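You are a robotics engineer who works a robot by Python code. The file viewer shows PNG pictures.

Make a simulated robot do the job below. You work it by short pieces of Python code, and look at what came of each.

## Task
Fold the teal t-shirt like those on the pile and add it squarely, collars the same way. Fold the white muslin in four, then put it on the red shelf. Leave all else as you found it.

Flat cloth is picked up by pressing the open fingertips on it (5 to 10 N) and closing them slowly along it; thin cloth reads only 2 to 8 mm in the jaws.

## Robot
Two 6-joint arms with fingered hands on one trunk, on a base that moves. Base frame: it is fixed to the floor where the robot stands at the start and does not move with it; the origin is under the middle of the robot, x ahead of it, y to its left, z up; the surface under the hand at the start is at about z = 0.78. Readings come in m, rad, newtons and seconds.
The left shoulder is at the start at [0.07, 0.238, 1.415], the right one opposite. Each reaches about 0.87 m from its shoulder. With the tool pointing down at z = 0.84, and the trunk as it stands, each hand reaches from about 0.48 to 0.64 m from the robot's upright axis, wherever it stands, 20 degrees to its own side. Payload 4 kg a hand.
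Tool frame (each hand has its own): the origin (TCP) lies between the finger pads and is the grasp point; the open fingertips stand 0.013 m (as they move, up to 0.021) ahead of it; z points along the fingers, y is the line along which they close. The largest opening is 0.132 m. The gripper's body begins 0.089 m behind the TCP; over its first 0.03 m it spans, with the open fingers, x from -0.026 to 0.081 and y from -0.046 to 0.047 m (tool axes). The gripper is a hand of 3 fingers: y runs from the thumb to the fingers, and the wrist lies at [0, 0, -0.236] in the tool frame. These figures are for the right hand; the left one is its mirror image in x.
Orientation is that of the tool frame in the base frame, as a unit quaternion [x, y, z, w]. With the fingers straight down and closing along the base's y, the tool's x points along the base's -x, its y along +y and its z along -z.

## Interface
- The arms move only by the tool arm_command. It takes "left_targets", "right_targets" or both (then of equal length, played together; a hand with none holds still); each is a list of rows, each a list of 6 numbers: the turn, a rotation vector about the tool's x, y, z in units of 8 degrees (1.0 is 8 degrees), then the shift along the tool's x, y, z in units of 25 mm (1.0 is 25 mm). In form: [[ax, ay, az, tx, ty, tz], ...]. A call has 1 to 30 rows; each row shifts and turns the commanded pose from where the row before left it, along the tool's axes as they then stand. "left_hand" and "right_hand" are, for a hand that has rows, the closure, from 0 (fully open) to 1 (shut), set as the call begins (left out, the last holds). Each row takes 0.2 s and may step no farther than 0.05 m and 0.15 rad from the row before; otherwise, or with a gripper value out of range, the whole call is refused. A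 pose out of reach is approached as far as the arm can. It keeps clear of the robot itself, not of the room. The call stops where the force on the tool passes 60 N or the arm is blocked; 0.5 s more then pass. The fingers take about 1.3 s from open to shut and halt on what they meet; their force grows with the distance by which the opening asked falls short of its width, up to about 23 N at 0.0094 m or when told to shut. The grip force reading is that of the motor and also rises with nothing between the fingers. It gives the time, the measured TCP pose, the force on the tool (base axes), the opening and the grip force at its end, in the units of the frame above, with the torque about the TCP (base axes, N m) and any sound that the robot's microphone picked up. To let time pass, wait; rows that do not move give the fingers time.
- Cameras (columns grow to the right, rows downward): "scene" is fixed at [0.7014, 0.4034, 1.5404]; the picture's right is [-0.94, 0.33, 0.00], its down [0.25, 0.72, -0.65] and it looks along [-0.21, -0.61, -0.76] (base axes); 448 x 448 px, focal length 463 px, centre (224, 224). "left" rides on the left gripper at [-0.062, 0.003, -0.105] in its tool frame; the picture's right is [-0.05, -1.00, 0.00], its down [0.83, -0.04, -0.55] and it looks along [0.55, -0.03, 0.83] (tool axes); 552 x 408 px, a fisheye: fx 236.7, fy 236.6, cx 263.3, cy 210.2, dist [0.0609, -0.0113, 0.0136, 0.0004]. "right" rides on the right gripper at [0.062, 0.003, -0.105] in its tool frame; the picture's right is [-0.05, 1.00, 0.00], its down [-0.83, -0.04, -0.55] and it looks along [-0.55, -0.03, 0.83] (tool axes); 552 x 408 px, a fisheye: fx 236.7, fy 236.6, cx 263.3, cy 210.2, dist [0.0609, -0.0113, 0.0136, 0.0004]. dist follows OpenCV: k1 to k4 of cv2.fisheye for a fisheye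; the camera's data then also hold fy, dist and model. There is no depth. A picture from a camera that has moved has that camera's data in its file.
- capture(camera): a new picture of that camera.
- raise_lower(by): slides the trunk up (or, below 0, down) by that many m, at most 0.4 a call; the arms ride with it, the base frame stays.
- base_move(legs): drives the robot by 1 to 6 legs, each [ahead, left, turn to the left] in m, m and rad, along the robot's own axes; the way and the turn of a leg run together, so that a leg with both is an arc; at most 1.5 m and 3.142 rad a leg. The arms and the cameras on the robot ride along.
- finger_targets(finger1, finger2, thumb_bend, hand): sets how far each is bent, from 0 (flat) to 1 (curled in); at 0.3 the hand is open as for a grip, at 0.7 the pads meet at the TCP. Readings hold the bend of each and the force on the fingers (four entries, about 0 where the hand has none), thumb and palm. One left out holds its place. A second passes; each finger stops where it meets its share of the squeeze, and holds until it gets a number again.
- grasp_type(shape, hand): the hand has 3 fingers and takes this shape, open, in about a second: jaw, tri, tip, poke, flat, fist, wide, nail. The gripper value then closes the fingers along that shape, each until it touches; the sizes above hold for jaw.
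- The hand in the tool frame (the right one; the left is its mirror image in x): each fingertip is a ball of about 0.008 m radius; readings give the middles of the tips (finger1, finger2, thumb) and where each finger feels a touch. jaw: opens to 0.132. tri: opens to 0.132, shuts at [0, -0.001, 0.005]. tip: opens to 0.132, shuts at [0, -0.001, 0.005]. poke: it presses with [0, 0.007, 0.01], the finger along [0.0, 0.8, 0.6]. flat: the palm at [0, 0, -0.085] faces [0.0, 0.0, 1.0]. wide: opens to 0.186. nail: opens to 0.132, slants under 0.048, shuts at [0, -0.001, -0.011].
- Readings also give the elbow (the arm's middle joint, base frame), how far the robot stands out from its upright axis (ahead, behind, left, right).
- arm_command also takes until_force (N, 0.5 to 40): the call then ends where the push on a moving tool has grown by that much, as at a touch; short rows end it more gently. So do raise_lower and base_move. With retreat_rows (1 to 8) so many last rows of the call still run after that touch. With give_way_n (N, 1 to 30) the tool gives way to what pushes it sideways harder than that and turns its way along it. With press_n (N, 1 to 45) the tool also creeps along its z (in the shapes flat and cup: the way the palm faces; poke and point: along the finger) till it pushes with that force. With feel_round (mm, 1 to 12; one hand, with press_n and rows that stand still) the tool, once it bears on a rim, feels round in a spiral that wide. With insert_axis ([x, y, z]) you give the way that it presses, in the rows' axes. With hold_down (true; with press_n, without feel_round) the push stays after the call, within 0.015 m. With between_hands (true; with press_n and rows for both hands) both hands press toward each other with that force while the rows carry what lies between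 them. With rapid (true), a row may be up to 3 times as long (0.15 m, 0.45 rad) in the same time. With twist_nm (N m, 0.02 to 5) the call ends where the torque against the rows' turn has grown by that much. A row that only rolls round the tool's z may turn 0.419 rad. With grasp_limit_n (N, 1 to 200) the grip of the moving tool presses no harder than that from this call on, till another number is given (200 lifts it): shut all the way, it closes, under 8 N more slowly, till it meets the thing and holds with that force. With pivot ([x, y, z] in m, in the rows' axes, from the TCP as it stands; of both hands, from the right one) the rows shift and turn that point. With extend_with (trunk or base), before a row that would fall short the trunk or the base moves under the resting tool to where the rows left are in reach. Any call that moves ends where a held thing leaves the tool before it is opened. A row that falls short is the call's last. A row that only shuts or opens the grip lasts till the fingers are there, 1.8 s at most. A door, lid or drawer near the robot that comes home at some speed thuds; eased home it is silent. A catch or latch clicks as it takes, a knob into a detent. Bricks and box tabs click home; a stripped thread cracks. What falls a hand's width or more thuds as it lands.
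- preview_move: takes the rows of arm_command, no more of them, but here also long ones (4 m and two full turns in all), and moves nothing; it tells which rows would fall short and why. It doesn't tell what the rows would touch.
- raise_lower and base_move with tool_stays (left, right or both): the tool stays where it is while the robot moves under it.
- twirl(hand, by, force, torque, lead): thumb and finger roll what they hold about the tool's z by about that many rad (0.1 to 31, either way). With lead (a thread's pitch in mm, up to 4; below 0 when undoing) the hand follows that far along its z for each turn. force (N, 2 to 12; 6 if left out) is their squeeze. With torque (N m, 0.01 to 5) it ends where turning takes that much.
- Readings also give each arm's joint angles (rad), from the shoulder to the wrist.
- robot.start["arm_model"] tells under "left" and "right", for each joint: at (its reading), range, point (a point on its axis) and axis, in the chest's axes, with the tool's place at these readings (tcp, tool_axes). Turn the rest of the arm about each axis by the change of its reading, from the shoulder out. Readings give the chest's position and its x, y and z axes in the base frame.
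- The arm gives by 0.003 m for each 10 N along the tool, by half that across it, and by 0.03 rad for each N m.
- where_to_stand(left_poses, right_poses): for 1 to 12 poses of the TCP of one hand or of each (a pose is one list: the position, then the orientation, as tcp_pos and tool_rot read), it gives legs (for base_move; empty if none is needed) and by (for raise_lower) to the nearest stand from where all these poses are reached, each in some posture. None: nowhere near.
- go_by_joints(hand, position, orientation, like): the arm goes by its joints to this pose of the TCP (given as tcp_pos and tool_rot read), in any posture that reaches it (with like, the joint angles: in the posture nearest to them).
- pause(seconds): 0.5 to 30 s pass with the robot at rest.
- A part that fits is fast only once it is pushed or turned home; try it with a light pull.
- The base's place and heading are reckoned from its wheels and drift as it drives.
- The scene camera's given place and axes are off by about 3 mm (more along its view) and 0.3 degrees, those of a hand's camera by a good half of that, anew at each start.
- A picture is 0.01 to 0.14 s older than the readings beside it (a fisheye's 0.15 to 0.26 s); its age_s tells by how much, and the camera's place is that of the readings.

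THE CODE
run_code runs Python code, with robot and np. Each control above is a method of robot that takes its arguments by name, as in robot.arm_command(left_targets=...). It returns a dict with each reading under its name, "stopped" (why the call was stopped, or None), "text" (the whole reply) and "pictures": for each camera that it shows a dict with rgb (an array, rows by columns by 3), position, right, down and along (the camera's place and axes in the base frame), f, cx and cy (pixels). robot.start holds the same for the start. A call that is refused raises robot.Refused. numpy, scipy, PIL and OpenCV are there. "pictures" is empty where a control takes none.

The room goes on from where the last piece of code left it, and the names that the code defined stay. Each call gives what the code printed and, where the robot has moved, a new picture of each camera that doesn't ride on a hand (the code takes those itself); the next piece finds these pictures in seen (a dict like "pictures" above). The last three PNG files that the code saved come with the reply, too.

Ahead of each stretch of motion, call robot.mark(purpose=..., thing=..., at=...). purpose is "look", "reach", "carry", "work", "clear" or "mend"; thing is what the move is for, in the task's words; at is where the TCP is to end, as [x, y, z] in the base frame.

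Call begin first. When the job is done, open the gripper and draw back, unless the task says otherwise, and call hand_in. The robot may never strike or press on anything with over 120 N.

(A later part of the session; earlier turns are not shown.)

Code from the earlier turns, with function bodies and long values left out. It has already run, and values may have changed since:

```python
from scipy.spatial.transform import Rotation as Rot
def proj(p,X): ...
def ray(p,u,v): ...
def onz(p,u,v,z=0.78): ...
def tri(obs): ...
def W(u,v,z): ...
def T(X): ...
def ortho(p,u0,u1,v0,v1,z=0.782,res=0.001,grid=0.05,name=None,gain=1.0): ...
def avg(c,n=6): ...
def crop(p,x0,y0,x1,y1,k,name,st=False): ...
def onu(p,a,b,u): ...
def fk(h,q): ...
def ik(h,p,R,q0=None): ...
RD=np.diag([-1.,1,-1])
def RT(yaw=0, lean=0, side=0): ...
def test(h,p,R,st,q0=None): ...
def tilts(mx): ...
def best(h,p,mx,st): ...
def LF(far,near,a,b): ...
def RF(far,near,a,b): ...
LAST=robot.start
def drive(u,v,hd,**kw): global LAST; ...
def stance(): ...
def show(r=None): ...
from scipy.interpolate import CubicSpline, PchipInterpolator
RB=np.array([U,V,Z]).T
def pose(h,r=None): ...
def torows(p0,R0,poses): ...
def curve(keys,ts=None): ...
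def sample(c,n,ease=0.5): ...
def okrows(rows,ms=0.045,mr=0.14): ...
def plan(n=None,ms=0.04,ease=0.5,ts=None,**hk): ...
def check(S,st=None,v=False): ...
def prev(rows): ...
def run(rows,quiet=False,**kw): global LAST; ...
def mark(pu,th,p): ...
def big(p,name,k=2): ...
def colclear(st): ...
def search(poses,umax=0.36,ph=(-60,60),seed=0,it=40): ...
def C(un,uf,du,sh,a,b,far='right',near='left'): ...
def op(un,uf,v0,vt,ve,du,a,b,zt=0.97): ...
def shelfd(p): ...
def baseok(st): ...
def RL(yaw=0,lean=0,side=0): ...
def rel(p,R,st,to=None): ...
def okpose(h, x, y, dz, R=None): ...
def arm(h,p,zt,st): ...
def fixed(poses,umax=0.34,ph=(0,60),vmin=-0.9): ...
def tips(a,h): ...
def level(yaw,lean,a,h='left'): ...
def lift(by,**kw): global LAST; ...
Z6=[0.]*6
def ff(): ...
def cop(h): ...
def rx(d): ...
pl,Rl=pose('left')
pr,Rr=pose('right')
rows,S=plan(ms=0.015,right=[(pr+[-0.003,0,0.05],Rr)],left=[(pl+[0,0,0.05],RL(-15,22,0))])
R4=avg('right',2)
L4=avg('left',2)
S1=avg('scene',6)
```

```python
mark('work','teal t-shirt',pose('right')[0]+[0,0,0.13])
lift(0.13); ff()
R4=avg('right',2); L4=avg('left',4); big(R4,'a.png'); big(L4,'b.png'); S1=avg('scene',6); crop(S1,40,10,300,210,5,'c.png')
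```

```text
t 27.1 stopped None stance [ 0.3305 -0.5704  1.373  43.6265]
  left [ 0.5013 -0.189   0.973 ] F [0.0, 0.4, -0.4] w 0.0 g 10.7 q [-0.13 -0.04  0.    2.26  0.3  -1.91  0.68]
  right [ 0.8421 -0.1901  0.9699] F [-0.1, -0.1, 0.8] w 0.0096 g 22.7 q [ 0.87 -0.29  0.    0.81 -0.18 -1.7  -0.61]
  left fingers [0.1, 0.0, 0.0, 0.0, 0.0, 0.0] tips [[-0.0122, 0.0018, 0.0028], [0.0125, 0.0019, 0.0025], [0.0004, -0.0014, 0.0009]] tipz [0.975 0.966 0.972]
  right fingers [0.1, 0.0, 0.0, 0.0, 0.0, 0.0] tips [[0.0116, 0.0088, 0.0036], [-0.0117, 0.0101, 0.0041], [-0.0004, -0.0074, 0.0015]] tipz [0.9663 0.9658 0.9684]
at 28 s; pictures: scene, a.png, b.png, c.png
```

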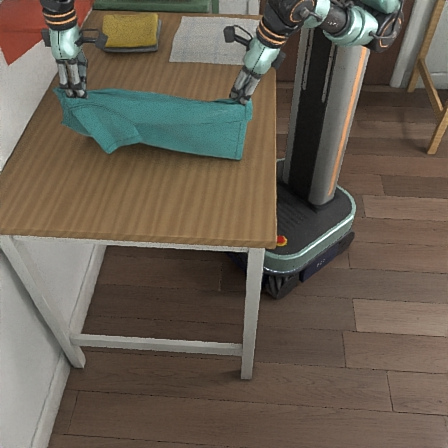

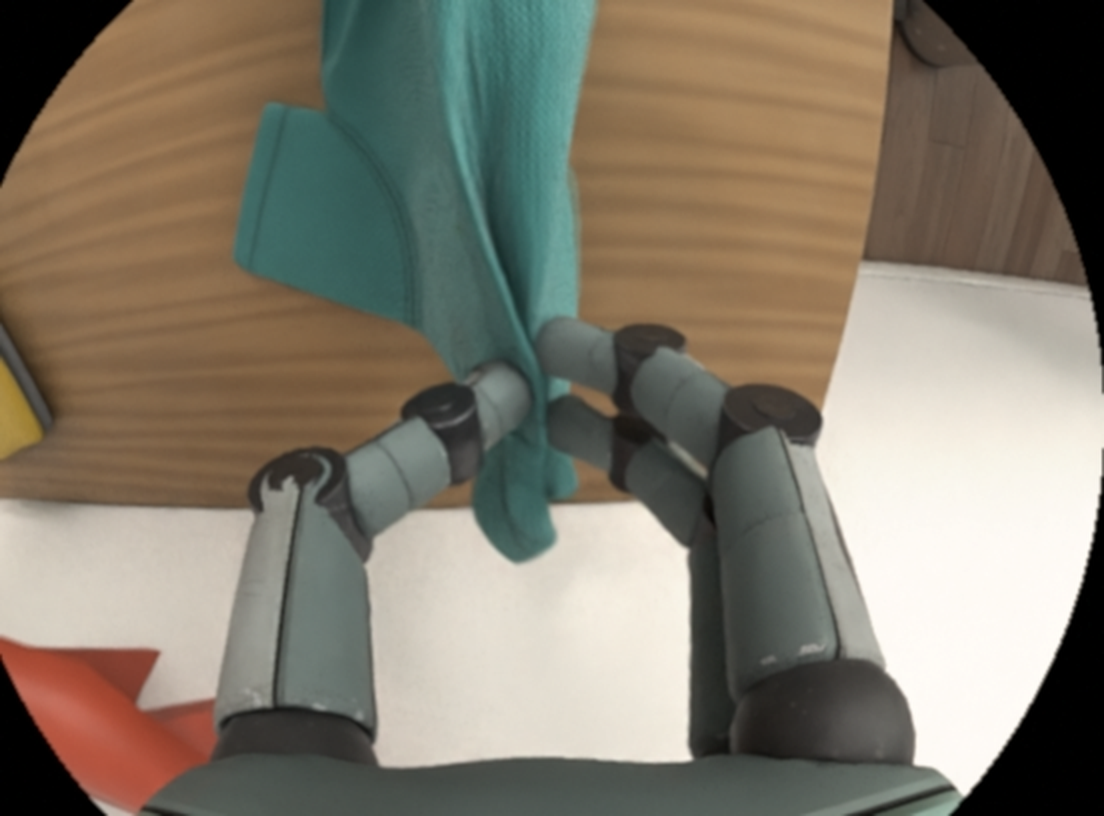

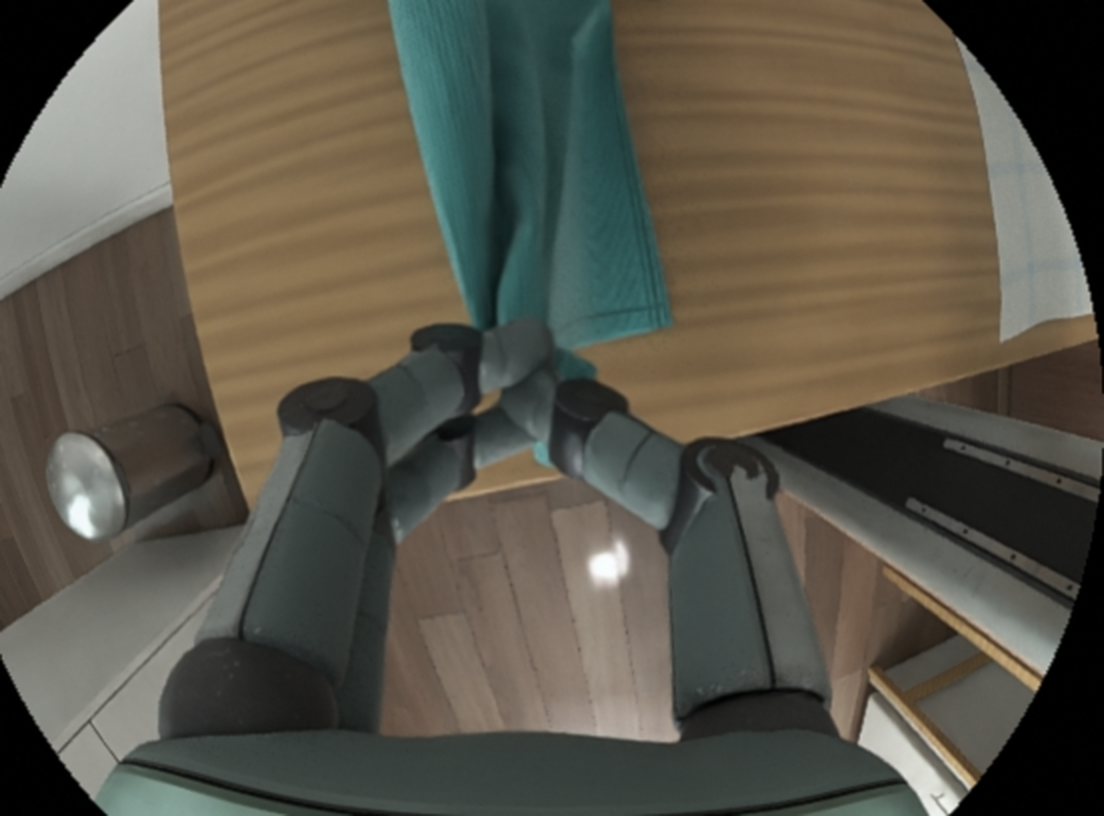

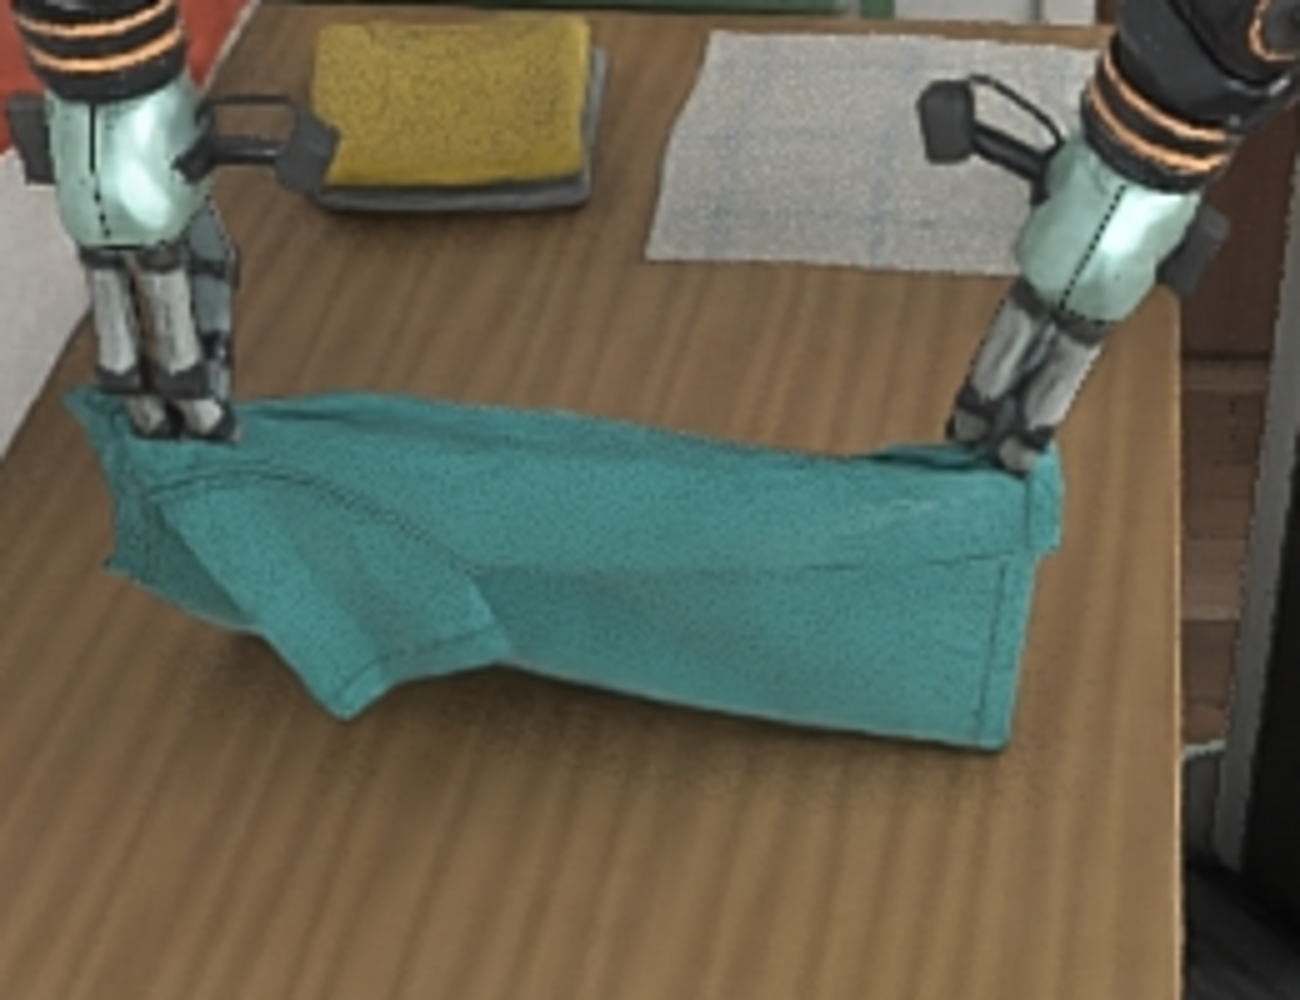

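```python
pl,Rl=pose('left'); pr,Rr=pose('right'); SPAN=np.linalg.norm((pr-pl)[:2]); print(SPAN)
def ridge(keys,n,span,ease=0.5,ts=None):
    "keys: rows of [u,v,z,psi, lyaw,llean,lside, ryaw,rlean,rside]; psi = direction left->right hand"
    K=np.array(keys,float); f=PchipInterpolator(np.linspace(0,1,len(K)) if ts is None else ts,K)
    t=np.arange(1,n+1)/n; t=(1-ease)*t+ease*(1-np.cos(np.pi*t))/2
    S={'left':[],'right':[]}
    for k in f(t):
        d=np.array([np.cos(np.radians(k[3])),np.sin(np.radians(k[3])),0])*span/2
        S['left'].append((k[:3]-d,RL(k[3]+k[4],k[5],k[6]))); S['right'].append((k[:3]+d,RL(k[3]+k[7],k[8],k[9])))
    return {h:torows(*pose(h),S[h]) for h in S},S
def amax(rows):
    for h in rows:
        a=np.array(rows[h]); print(h,'max step %.3f turn %.3f'%(np.linalg.norm(a[:,3:],axis=1).max()*.025,np.linalg.norm(a[:,:3],axis=1).max()*np.radians(8)))
st=stance(); hd=st[3]; fw=np.array([np.cos(np.radians(hd)),np.sin(np.radians(hd)),0]); m0=(pl+pr)/2
m1=np.array([st[0],st[1],1.125])+0.53*fw
mid=(m0+m1)/2+0.015*fw; mid[2]=1.06
keys=[[*m0,0,-15,22,0,0,0,0],[*mid,(hd-90)*0.42,-10,22,22,0,-8,22],[*m1,hd-90,-5,20,40,0,-14,40]]
rows,S=ridge(keys,14,SPAN); check(S); amax(rows); prev(rows)
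for h in S: print(h,[ (round(a['in'],3),round(a['q5'],2)) for a in [arm(h,p,R[:,2],st) for p,R in S[h]]])
```

```text
0.3408321140972488
left n 14 min margin 0.004 reach 0.312 q1 -0.14 q5 1.92 shelf wrist 0.498 elbow 0.597
right n 14 min margin 0.001 reach 0.036 q1 -0.27 q5 1.86 shelf wrist 0.199 elbow 0.221
left max step 0.020 turn 0.068
right max step 0.019 turn 0.107
every row is in reach
left fingertips at the last pose, as now bent (base frame): [[0.523, -0.319, 1.129], [0.517, -0.296, 1.121], [0.516, -0.309, 1.124]]
right fingertips at the last pose, as now bent (base frame): [[0.643, -0.613, 1.132], [0.651, -0.635, 1.127], [0.632, -0.627, 1.12]]
left [(np.float64(0.016), np.float64(1.91)), (np.float64(0.012), np.float64(1.92)), (np.float64(0.008), np.float64(1.92)), (np.float64(0.005), np.float64(1.92)), (np.float64(0.004), np.float64(1.92)), (np.float64(0.004), np.float64(1.91)), (np.float64(0.007), np.float64(1.9)), (np.float64(0.01), np.float64(1.88)), (np.float64(0.014), np.float64(1.85)), (np.float64(0.017), np.float64(1.83)), (np.float64(0.021), np.float64(1.81)), (np.float64(0.025), np.float64(1.78)), (np.float64(0.028), np.float64(1.76)), (np.float64(0.031), np.float64(1.74))]
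right [(np.float64(0.013), np.float64(1.71)), (np.float64(0.018), np.float64(1.75)), (np.float64(0.024), np.float64(1.78)), (np.float64(0.031), np.float64(1.81)), (np.float64(0.037), np.float64(1.84)), (np.float64(0.04), np.float64(1.85)), (np.float64(0.04), np.float64(1.86)), (np.float64(0.038), np.float64(1.86)), (np.float64(0.033), np.float64(1.85)), (np.float64(0.027), np.float64(1.83)), (np.float64(0.021), np.float64(1.82)), (np.float64(0.015), np.float64(1.81)), (np.float64(0.008), np.float64(1.8)), (np.float64(0.001), np.float64(1.78))]
at 28 s; pictures: scene
```

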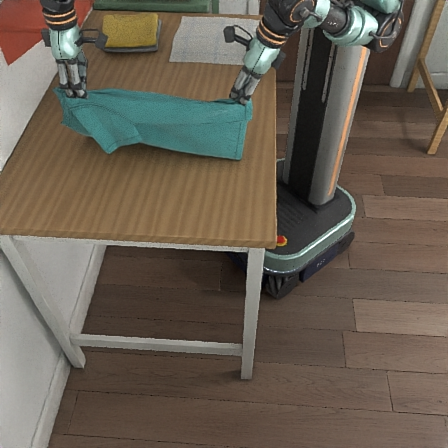

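```python
m1=np.array([st[0],st[1],1.125])+0.525*fw+0.02*np.array([-fw[1],fw[0],0])
keys=[[*m0,0,-15,22,0,0,0,0],[*m1,-24,-10,22,36,0,-10,34]]
rows,S=ridge(keys,11,SPAN); check(S); amax(rows); print(S['right'][-1][0]); prev(rows)
assert min(arm(h,p,R[:,2],st)['m'] for h in S for p,R in S[h])>-0.002
mark('carry','teal t-shirt',S['right'][-1][0]); run(rows)
S1=avg('scene',4); crop(S1,20,0,300,210,4,'c.png'); L4=avg('left',2); big(L4,'b.png')
```

```text
left n 11 min margin -0.008 reach 0.316 q1 -0.26 q5 1.93 shelf wrist 0.500 elbow 0.571
right n 11 min margin 0.009 reach 0.038 q1 -0.28 q5 1.90 shelf wrist 0.200 elbow 0.225
left max step 0.020 turn 0.069
right max step 0.020 turn 0.090
[ 0.8525 -0.263   1.125 ]
left hand would fall short: row 6, 7, 8, 9, 10, 11 (row 6: the arm would meet the robot's body; short by 0.013 m and 0.035 rad; no clear posture reaches the last pose from here; it does with the base -0.1 m ahead and 0.0 to the left; it does with the tool turned by [-0.14, -0.157, -0.14] rad about the base axes; with extend_with the robot looks for a place from which the rows are in reach)
left fingertips at the last pose, as now bent (base frame): [[0.457, -0.335, 1.129], [0.446, -0.315, 1.12], [0.448, -0.327, 1.124]]
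right fingertips at the last pose, as now bent (base frame): [[0.681, -0.56, 1.13], [0.698, -0.577, 1.127], [0.677, -0.578, 1.121]]
Traceback (most recent call last):
  File "code29", line 5, in <module>
    assert min(arm(h,p,R[:,2],st)['m'] for h in S for p,R in S[h])>-0.002
           ^^^^^^^^^^^^^^^^^^^^^^^^^^^^^^^^^^^^^^^^^^^^^^^^^^^^^^^^^^^^^^
AssertionError
at 28 s; pictures: scene
```

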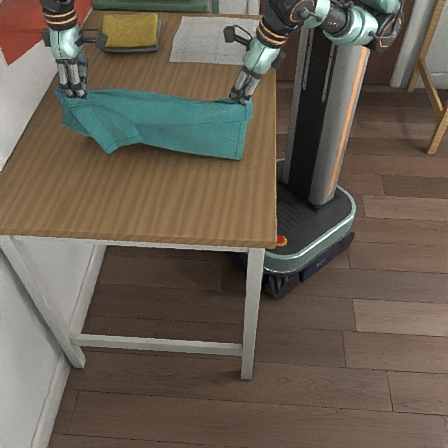

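```python
m1=np.array([st[0],st[1],1.125])+0.52*fw+0.035*np.array([-fw[1],fw[0],0])
keys=[[*m0,0,-15,22,0,0,0,0],[*m1,-26,-15,26,34,0,-12,36]]
rows,S=ridge(keys,11,SPAN); check(S); amax(rows); print(S['right'][-1][0]); prev(rows)
assert min(arm(h,p,R[:,2],st)['m'] for h in S for p,R in S[h])>0
mark('carry','teal t-shirt',S['right'][-1][0]); run(rows)
S1=avg('scene',4); crop(S1,20,0,300,210,4,'c.png'); L4=avg('left',2); big(L4,'b.png')
```

```text
left n 11 min margin 0.007 reach 0.316 q1 -0.04 q5 1.91 shelf wrist 0.502 elbow 0.655
right n 11 min margin 0.008 reach 0.039 q1 -0.28 q5 1.89 shelf wrist 0.200 elbow 0.237
left max step 0.020 turn 0.068
right max step 0.020 turn 0.098
[ 0.836 -0.261  1.125]
every row is in reach
left fingertips at the last pose, as now bent (base frame): [[0.45, -0.319, 1.129], [0.442, -0.299, 1.119], [0.442, -0.311, 1.124]]
right fingertips at the last pose, as now bent (base frame): [[0.668, -0.552, 1.131], [0.684, -0.57, 1.127], [0.663, -0.57, 1.12]]
t 30.5 stopped None stance [ 0.3305 -0.5704  1.373  43.6265]
  left [ 0.5293 -0.1122  1.1255] F [0.2, 0.0, -0.2] w 0.0 g 10.4 q [ 0.06  0.32  0.    2.48  0.58 -1.74  0.67]
  right [ 0.8362 -0.2614  1.1269] F [1.2, 0.9, -0.4] w 0.0087 g 22.6 q [ 0.44 -0.11  0.    1.98  0.28 -1.86 -0.11]
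at 31 s; pictures: scene, c.png, b.png
```

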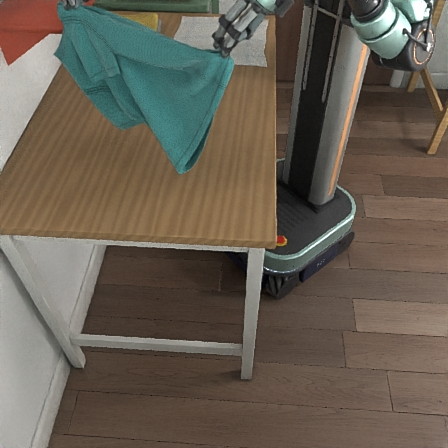

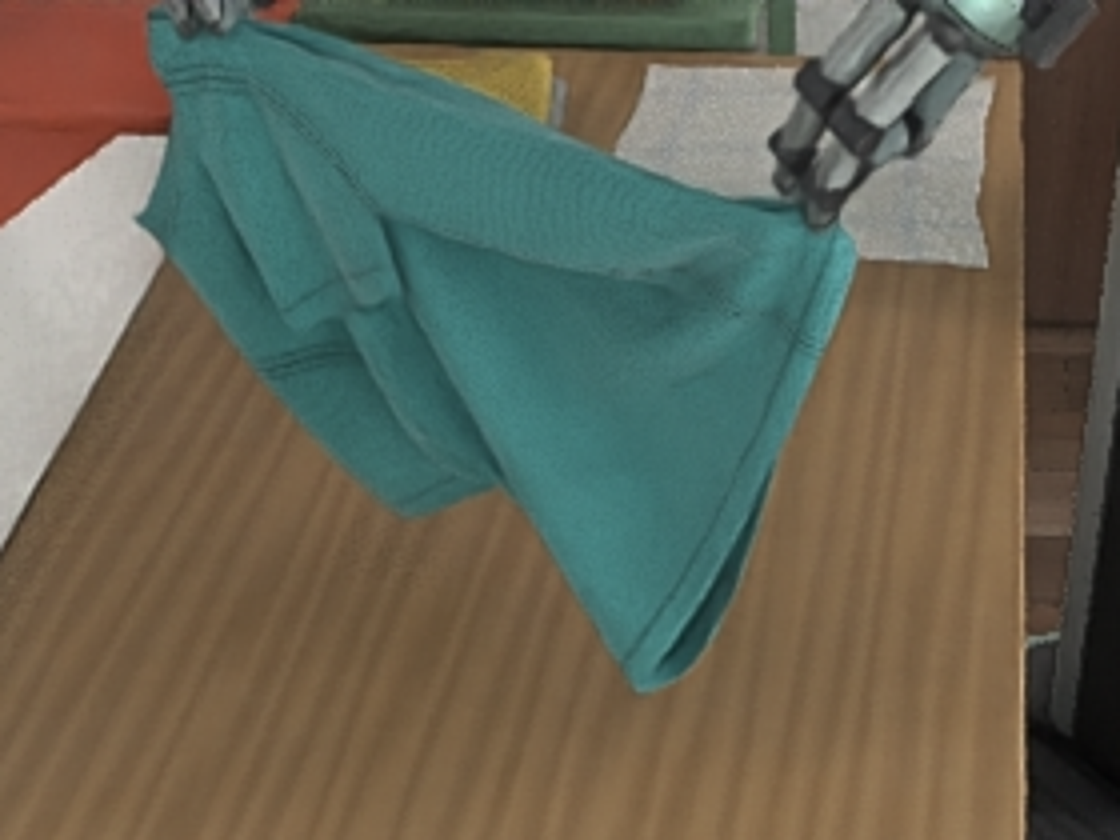

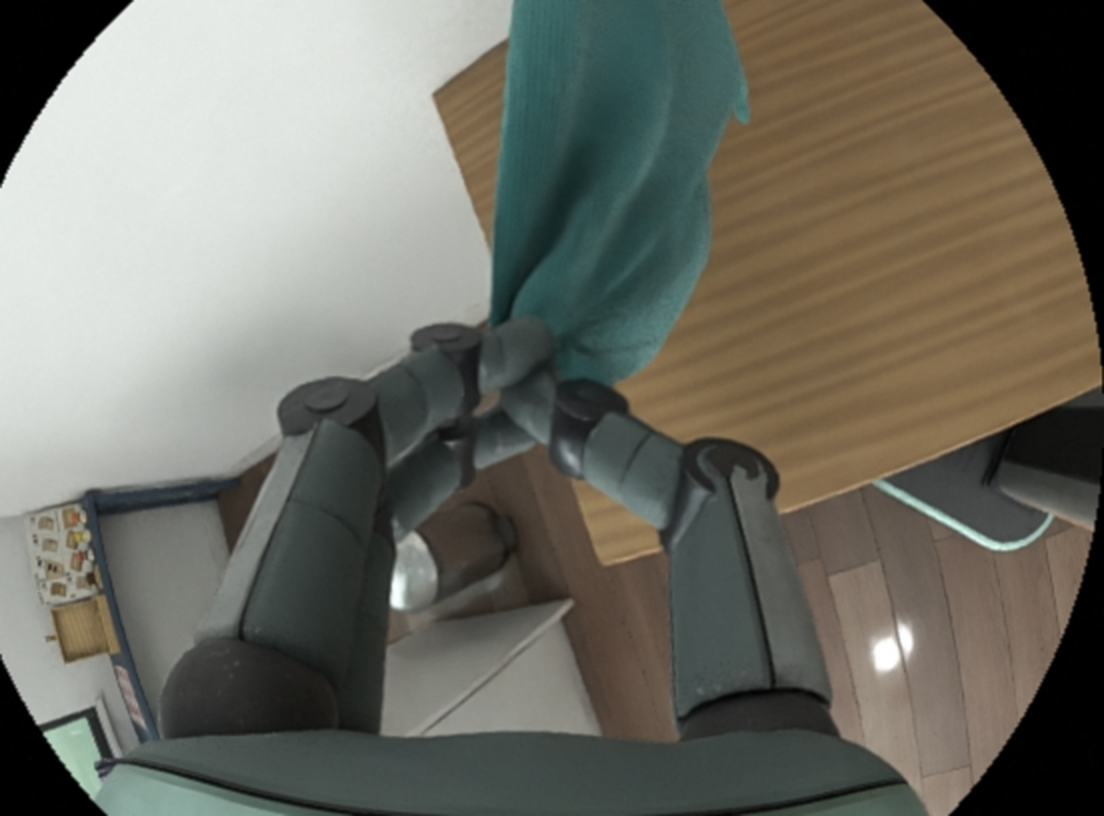

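```python
mark('carry','teal t-shirt',(0.46,-0.425,1.125))
drive(-0.11,-0.29,0)
S1=avg('scene',4); crop(S1,130,0,430,260,4,'c.png'); L4=avg('left',2); big(L4,'b.png'); R4=avg('right',2); big(R4,'a.png')
```

```text
t 35.0 stopped None stance [-0.1033 -0.2998  1.373   0.139 ]
  left [ 0.3587 -0.104   1.1254] F [0.3, 0.5, 0.1] w 0.0 g 10.0 q [ 0.06  0.32  0.    2.48  0.58 -1.74  0.67]
  right [ 0.4791 -0.4237  1.1266] F [1.8, 0.2, -0.2] w 0.0071 g 23.3 q [ 0.44 -0.11  0.    1.98  0.28 -1.86 -0.11]
at 36 s; pictures: scene, c.png, b.png, a.png
```

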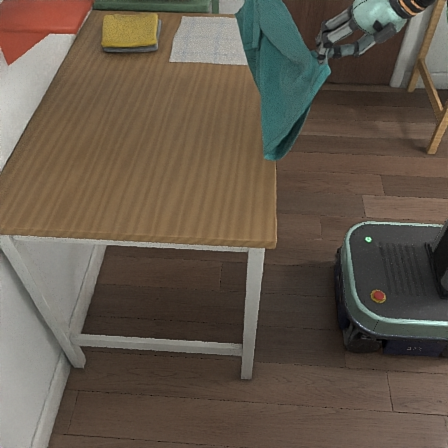

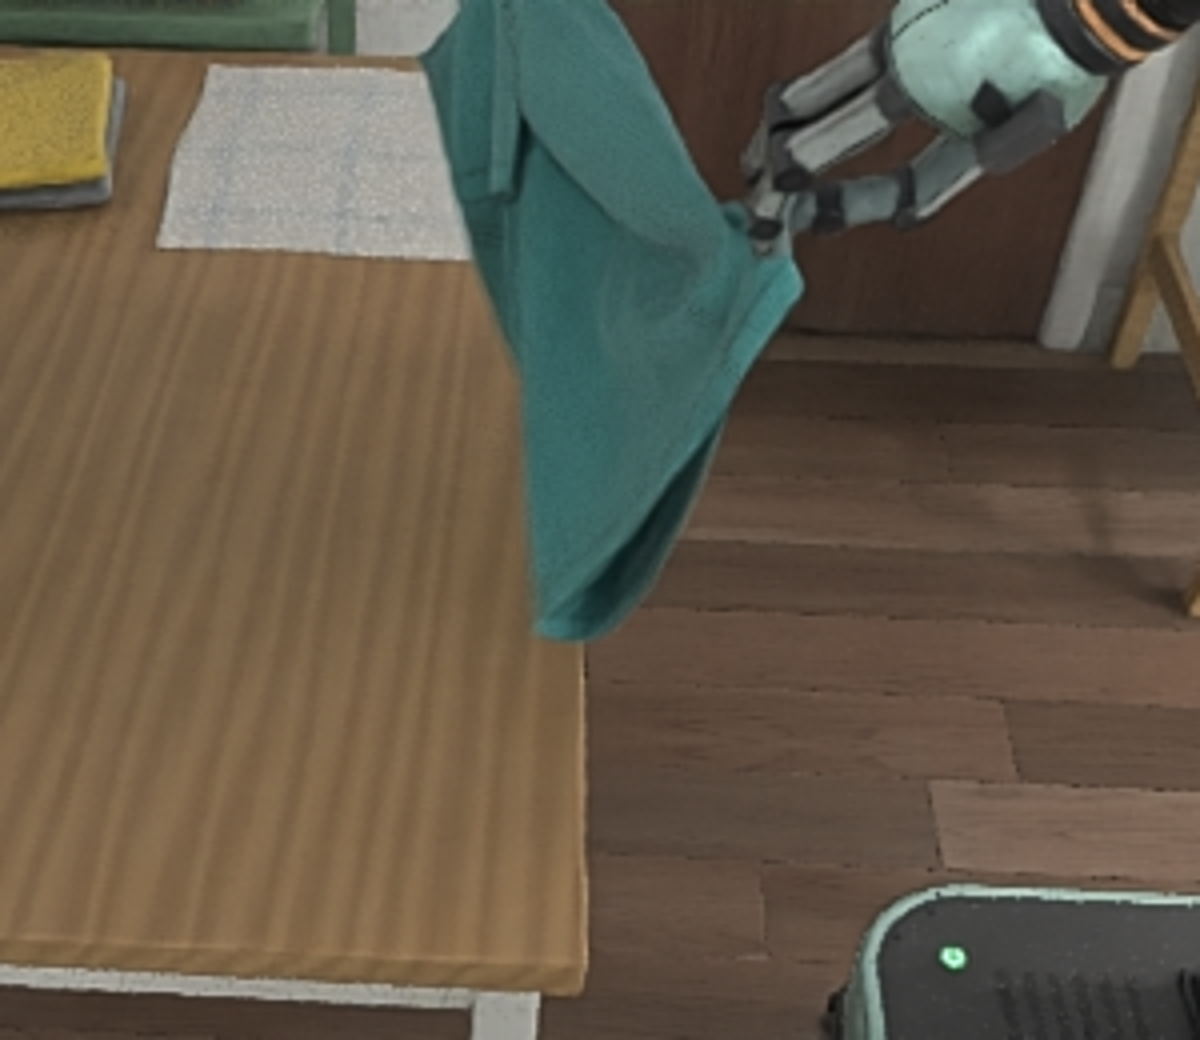

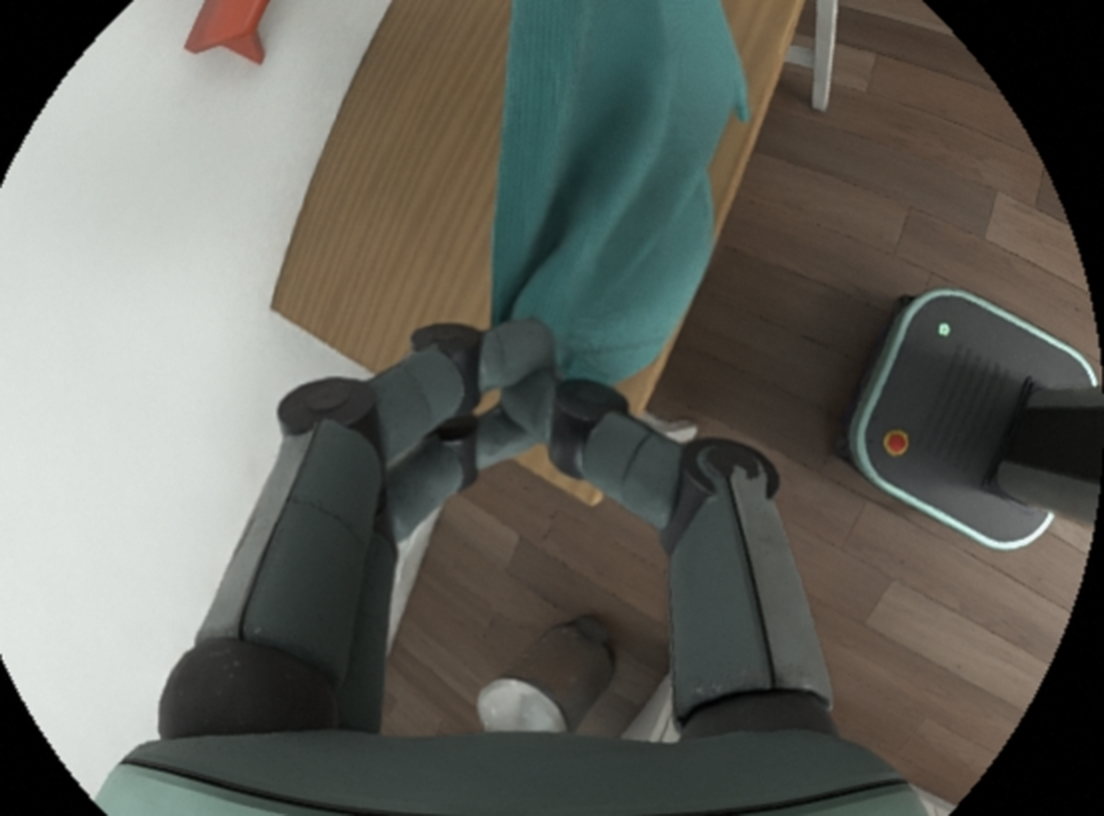

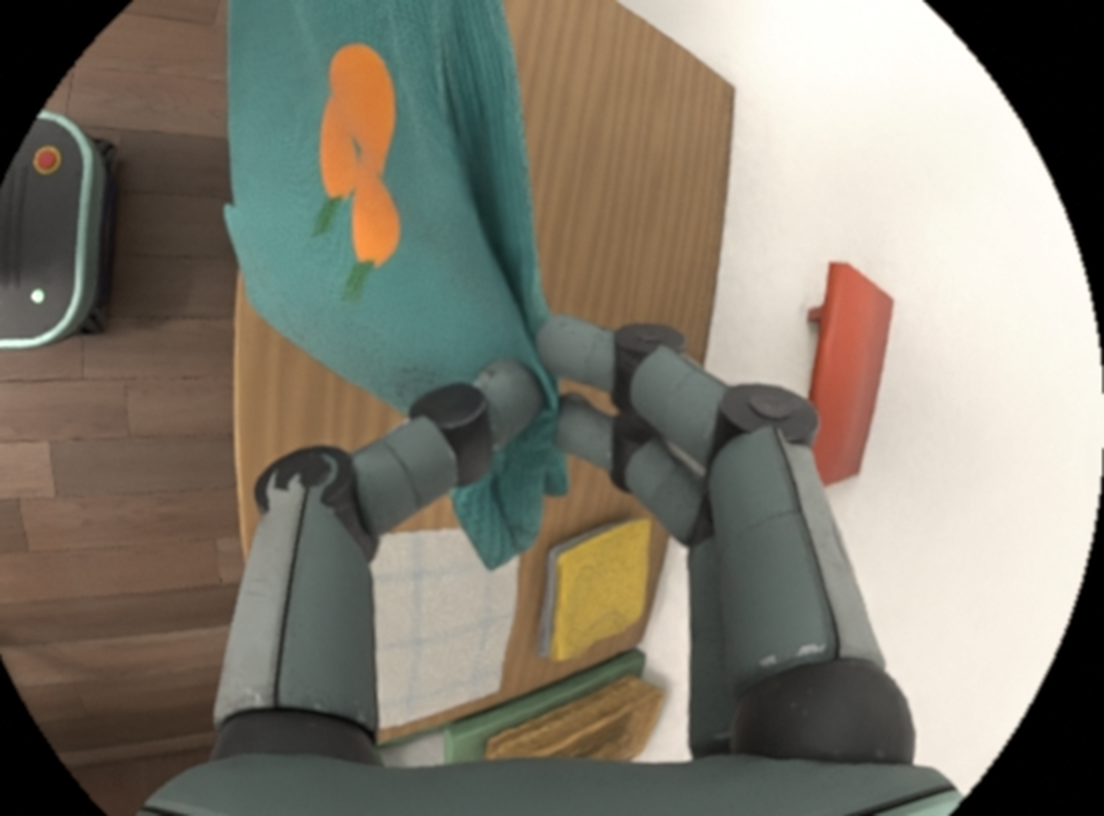

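```python
def cur_key():
    pl,Rl=pose('left'); pr,Rr=pose('right'); d=pr-pl; psi=np.degrees(np.arctan2(d[1],d[0])); out=[*((pl+pr)/2),psi]
    for R in (Rl,Rr):
        a=Rot.from_matrix(R@RD.T).as_euler('ZYX',degrees=True); out+=[(a[0]-psi+180)%360-180,-a[1],a[2]]
    return out
k0=cur_key(); print(np.round(k0,2)); st=stance()
keys=[k0,[0.355,-0.295,1.07,-87,-10,20,30,0,-13,31],[0.335,-0.305,0.96,-90,-5,15,15,0,-9,16],[0.345,-0.308,0.848,-90,-5,12,0,0,-2,0]]
rows,S=ridge(keys,16,SPAN+0.002); check(S); amax(rows); prev(rows)
for h in S: print(h,[ (float(round(a['in'],3)),float(round(a['q5'],2))) for a in [arm(h,p,R[:,2],st) for p,R in S[h]]])
```

```text
[  0.42  -0.26   1.13 -69.35 -15.15  26.02  33.84  -0.15 -12.07  35.86]
left n 16 min margin 0.011 reach 0.153 q1 -0.08 q5 1.83 shelf wrist 0.569 elbow 0.868
right n 16 min margin 0.003 reach 0.158 q1 -0.15 q5 1.88 shelf wrist 0.528 elbow 0.759
left max step 0.029 turn 0.075
right max step 0.030 turn 0.075
every row is in reach
left fingertips at the last pose, as now bent (base frame): [[0.259, -0.272, 0.848], [0.271, -0.251, 0.843], [0.263, -0.259, 0.847]]
right fingertips at the last pose, as now bent (base frame): [[0.145, -0.569, 0.843], [0.135, -0.591, 0.842], [0.125, -0.573, 0.847]]
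left [(0.047, 1.73), (0.049, 1.73), (0.049, 1.74), (0.048, 1.75), (0.044, 1.77), (0.039, 1.79), (0.033, 1.81), (0.028, 1.83), (0.024, 1.83), (0.022, 1.83), (0.022, 1.82), (0.023, 1.8), (0.024, 1.79), (0.026, 1.77), (0.028, 1.75), (0.03, 1.74)]
right [(0.013, 1.86), (0.01, 1.87), (0.008, 1.88), (0.005, 1.88), (0.003, 1.88), (0.003, 1.86), (0.004, 1.84), (0.005, 1.83), (0.006, 1.82), (0.007, 1.81), (0.008, 1.8), (0.008, 1.79), (0.009, 1.77), (0.009, 1.76), (0.009, 1.75), (0.009, 1.73)]
at 36 s; pictures: scene
```

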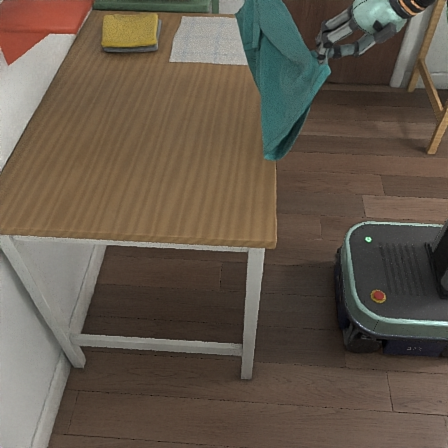

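```python
keys=[k0,[0.355,-0.297,1.07,-87,-10,21,30,0,-12,31],[0.335,-0.312,0.96,-90,-5,17,15,0,-7,16],[0.345,-0.315,0.848,-90,-5,15,0,0,0,0]]
rows,S=ridge(keys,16,SPAN+0.002); check(S)
mark('carry','teal t-shirt',S['right'][-1][0]); run(rows)
S1=avg('scene',4); crop(S1,180,20,400,260,4,'c.png'); L4=avg('left',2); big(L4,'b.png'); R4=avg('right',2); big(R4,'a.png')
```

```text
left n 16 min margin 0.011 reach 0.150 q1 -0.07 q5 1.82 shelf wrist 0.570 elbow 0.869
right n 16 min margin 0.001 reach 0.158 q1 -0.16 q5 1.89 shelf wrist 0.528 elbow 0.759
t 40.2 stopped None stance [-0.1033 -0.2997  1.373   0.139 ]
  left [ 0.3449 -0.1437  0.8477] F [0.4, -0.3, -0.2] w 0.0 g 10.1 q [ 0.11 -0.07  0.    1.61  0.2  -1.74 -0.05]
  right [ 0.3453 -0.486   0.8476] F [1.1, 0.4, 0.7] w 0.0062 g 22.7 q [ 0.1  -0.15  0.    1.65 -0.14 -1.74 -0.01]
at 41 s; pictures: scene, c.png, b.png, a.png
```

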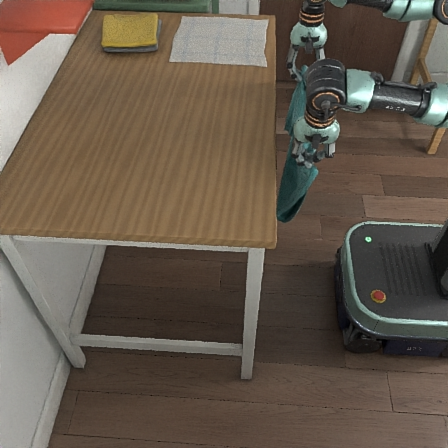

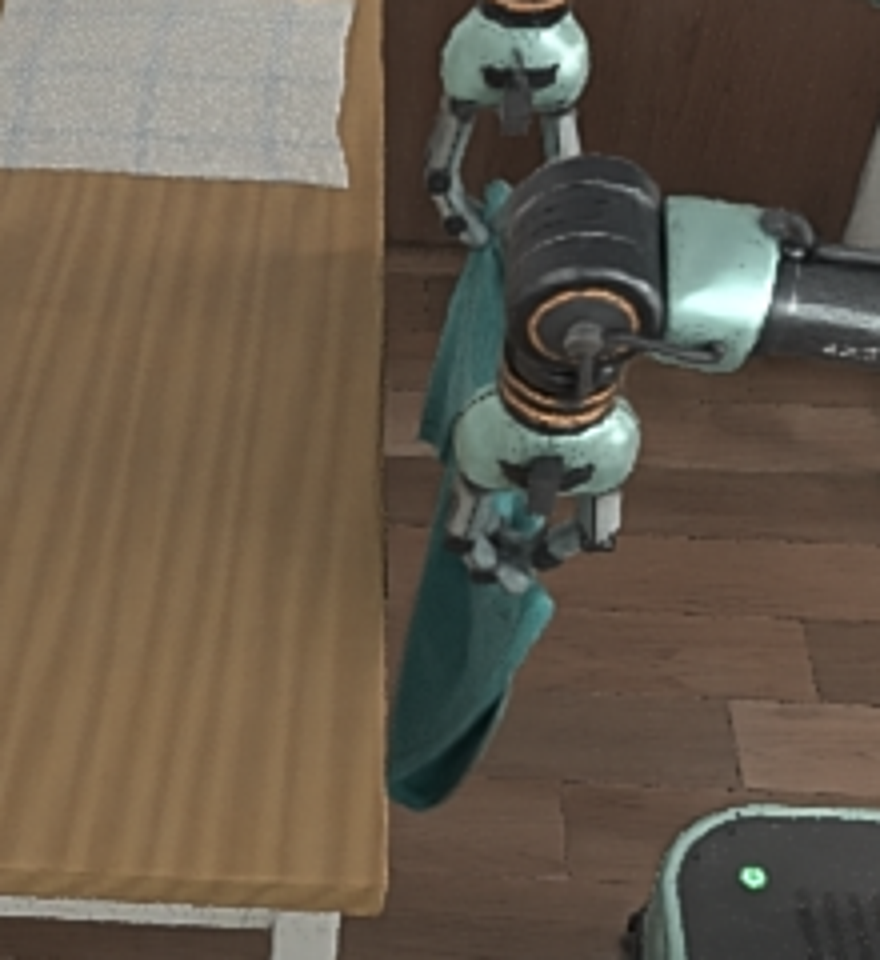

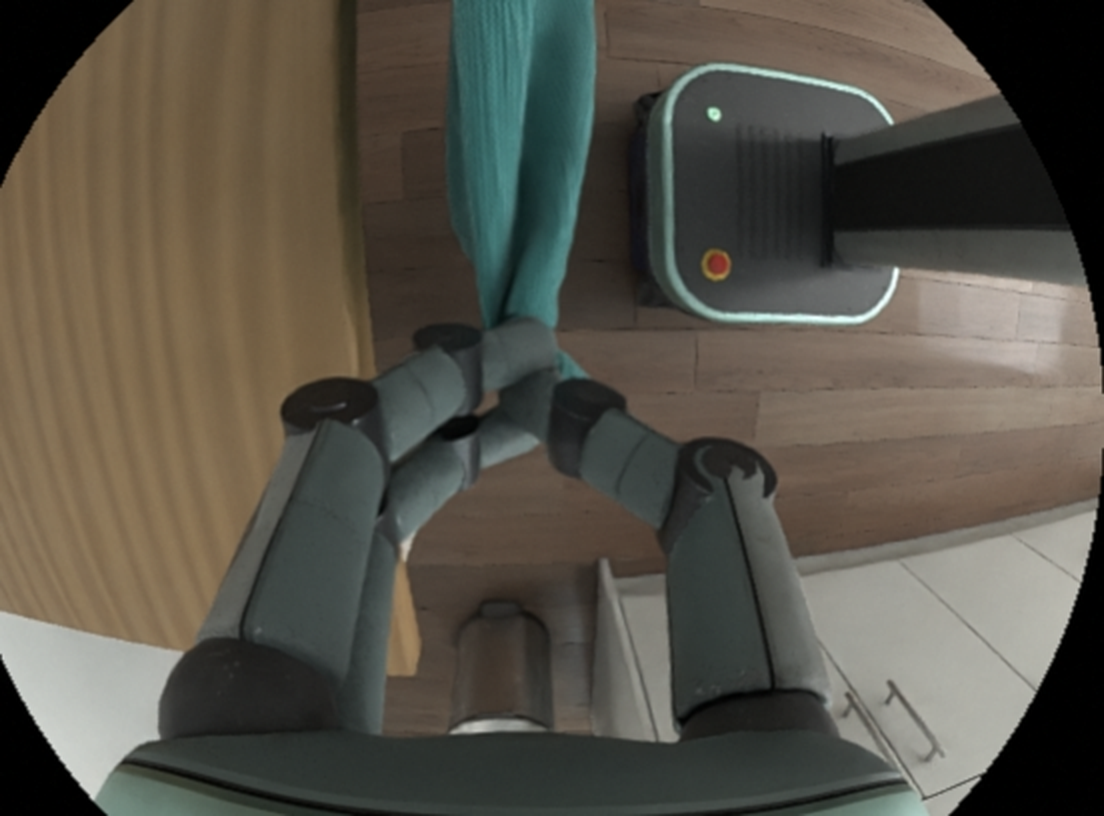

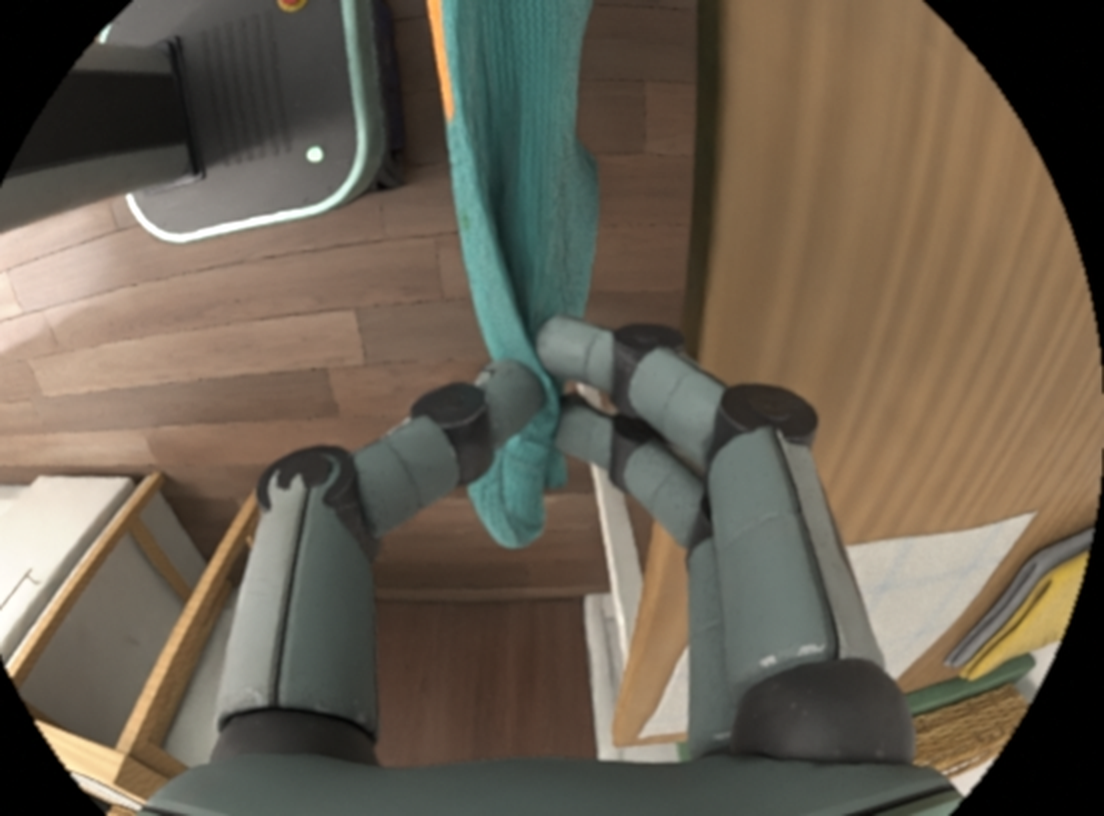

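```python
mark('work','teal t-shirt',(0.605,-0.486,0.848))
drive(0.155,-0.30,0)
S1=avg('scene',4); crop(S1,100,20,340,240,4,'c.png'); L4=avg('left',2); big(L4,'b.png'); R4=avg('right',2); big(R4,'a.png')
```

```text
t 43.9 stopped None stance [ 0.1421 -0.2917  1.373   0.4255]
  left [ 0.5919 -0.1398  0.8483] F [-0.4, 0.2, 0.0] w 0.0 g 10.1 q [ 0.11 -0.07  0.    1.61  0.2  -1.74 -0.05]
  right [ 0.594  -0.4821  0.8479] F [1.1, 0.3, 0.8] w 0.0062 g 22.9 q [ 0.1  -0.15  0.    1.65 -0.14 -1.74 -0.01]
at 45 s; pictures: scene, c.png, b.png, a.png
```

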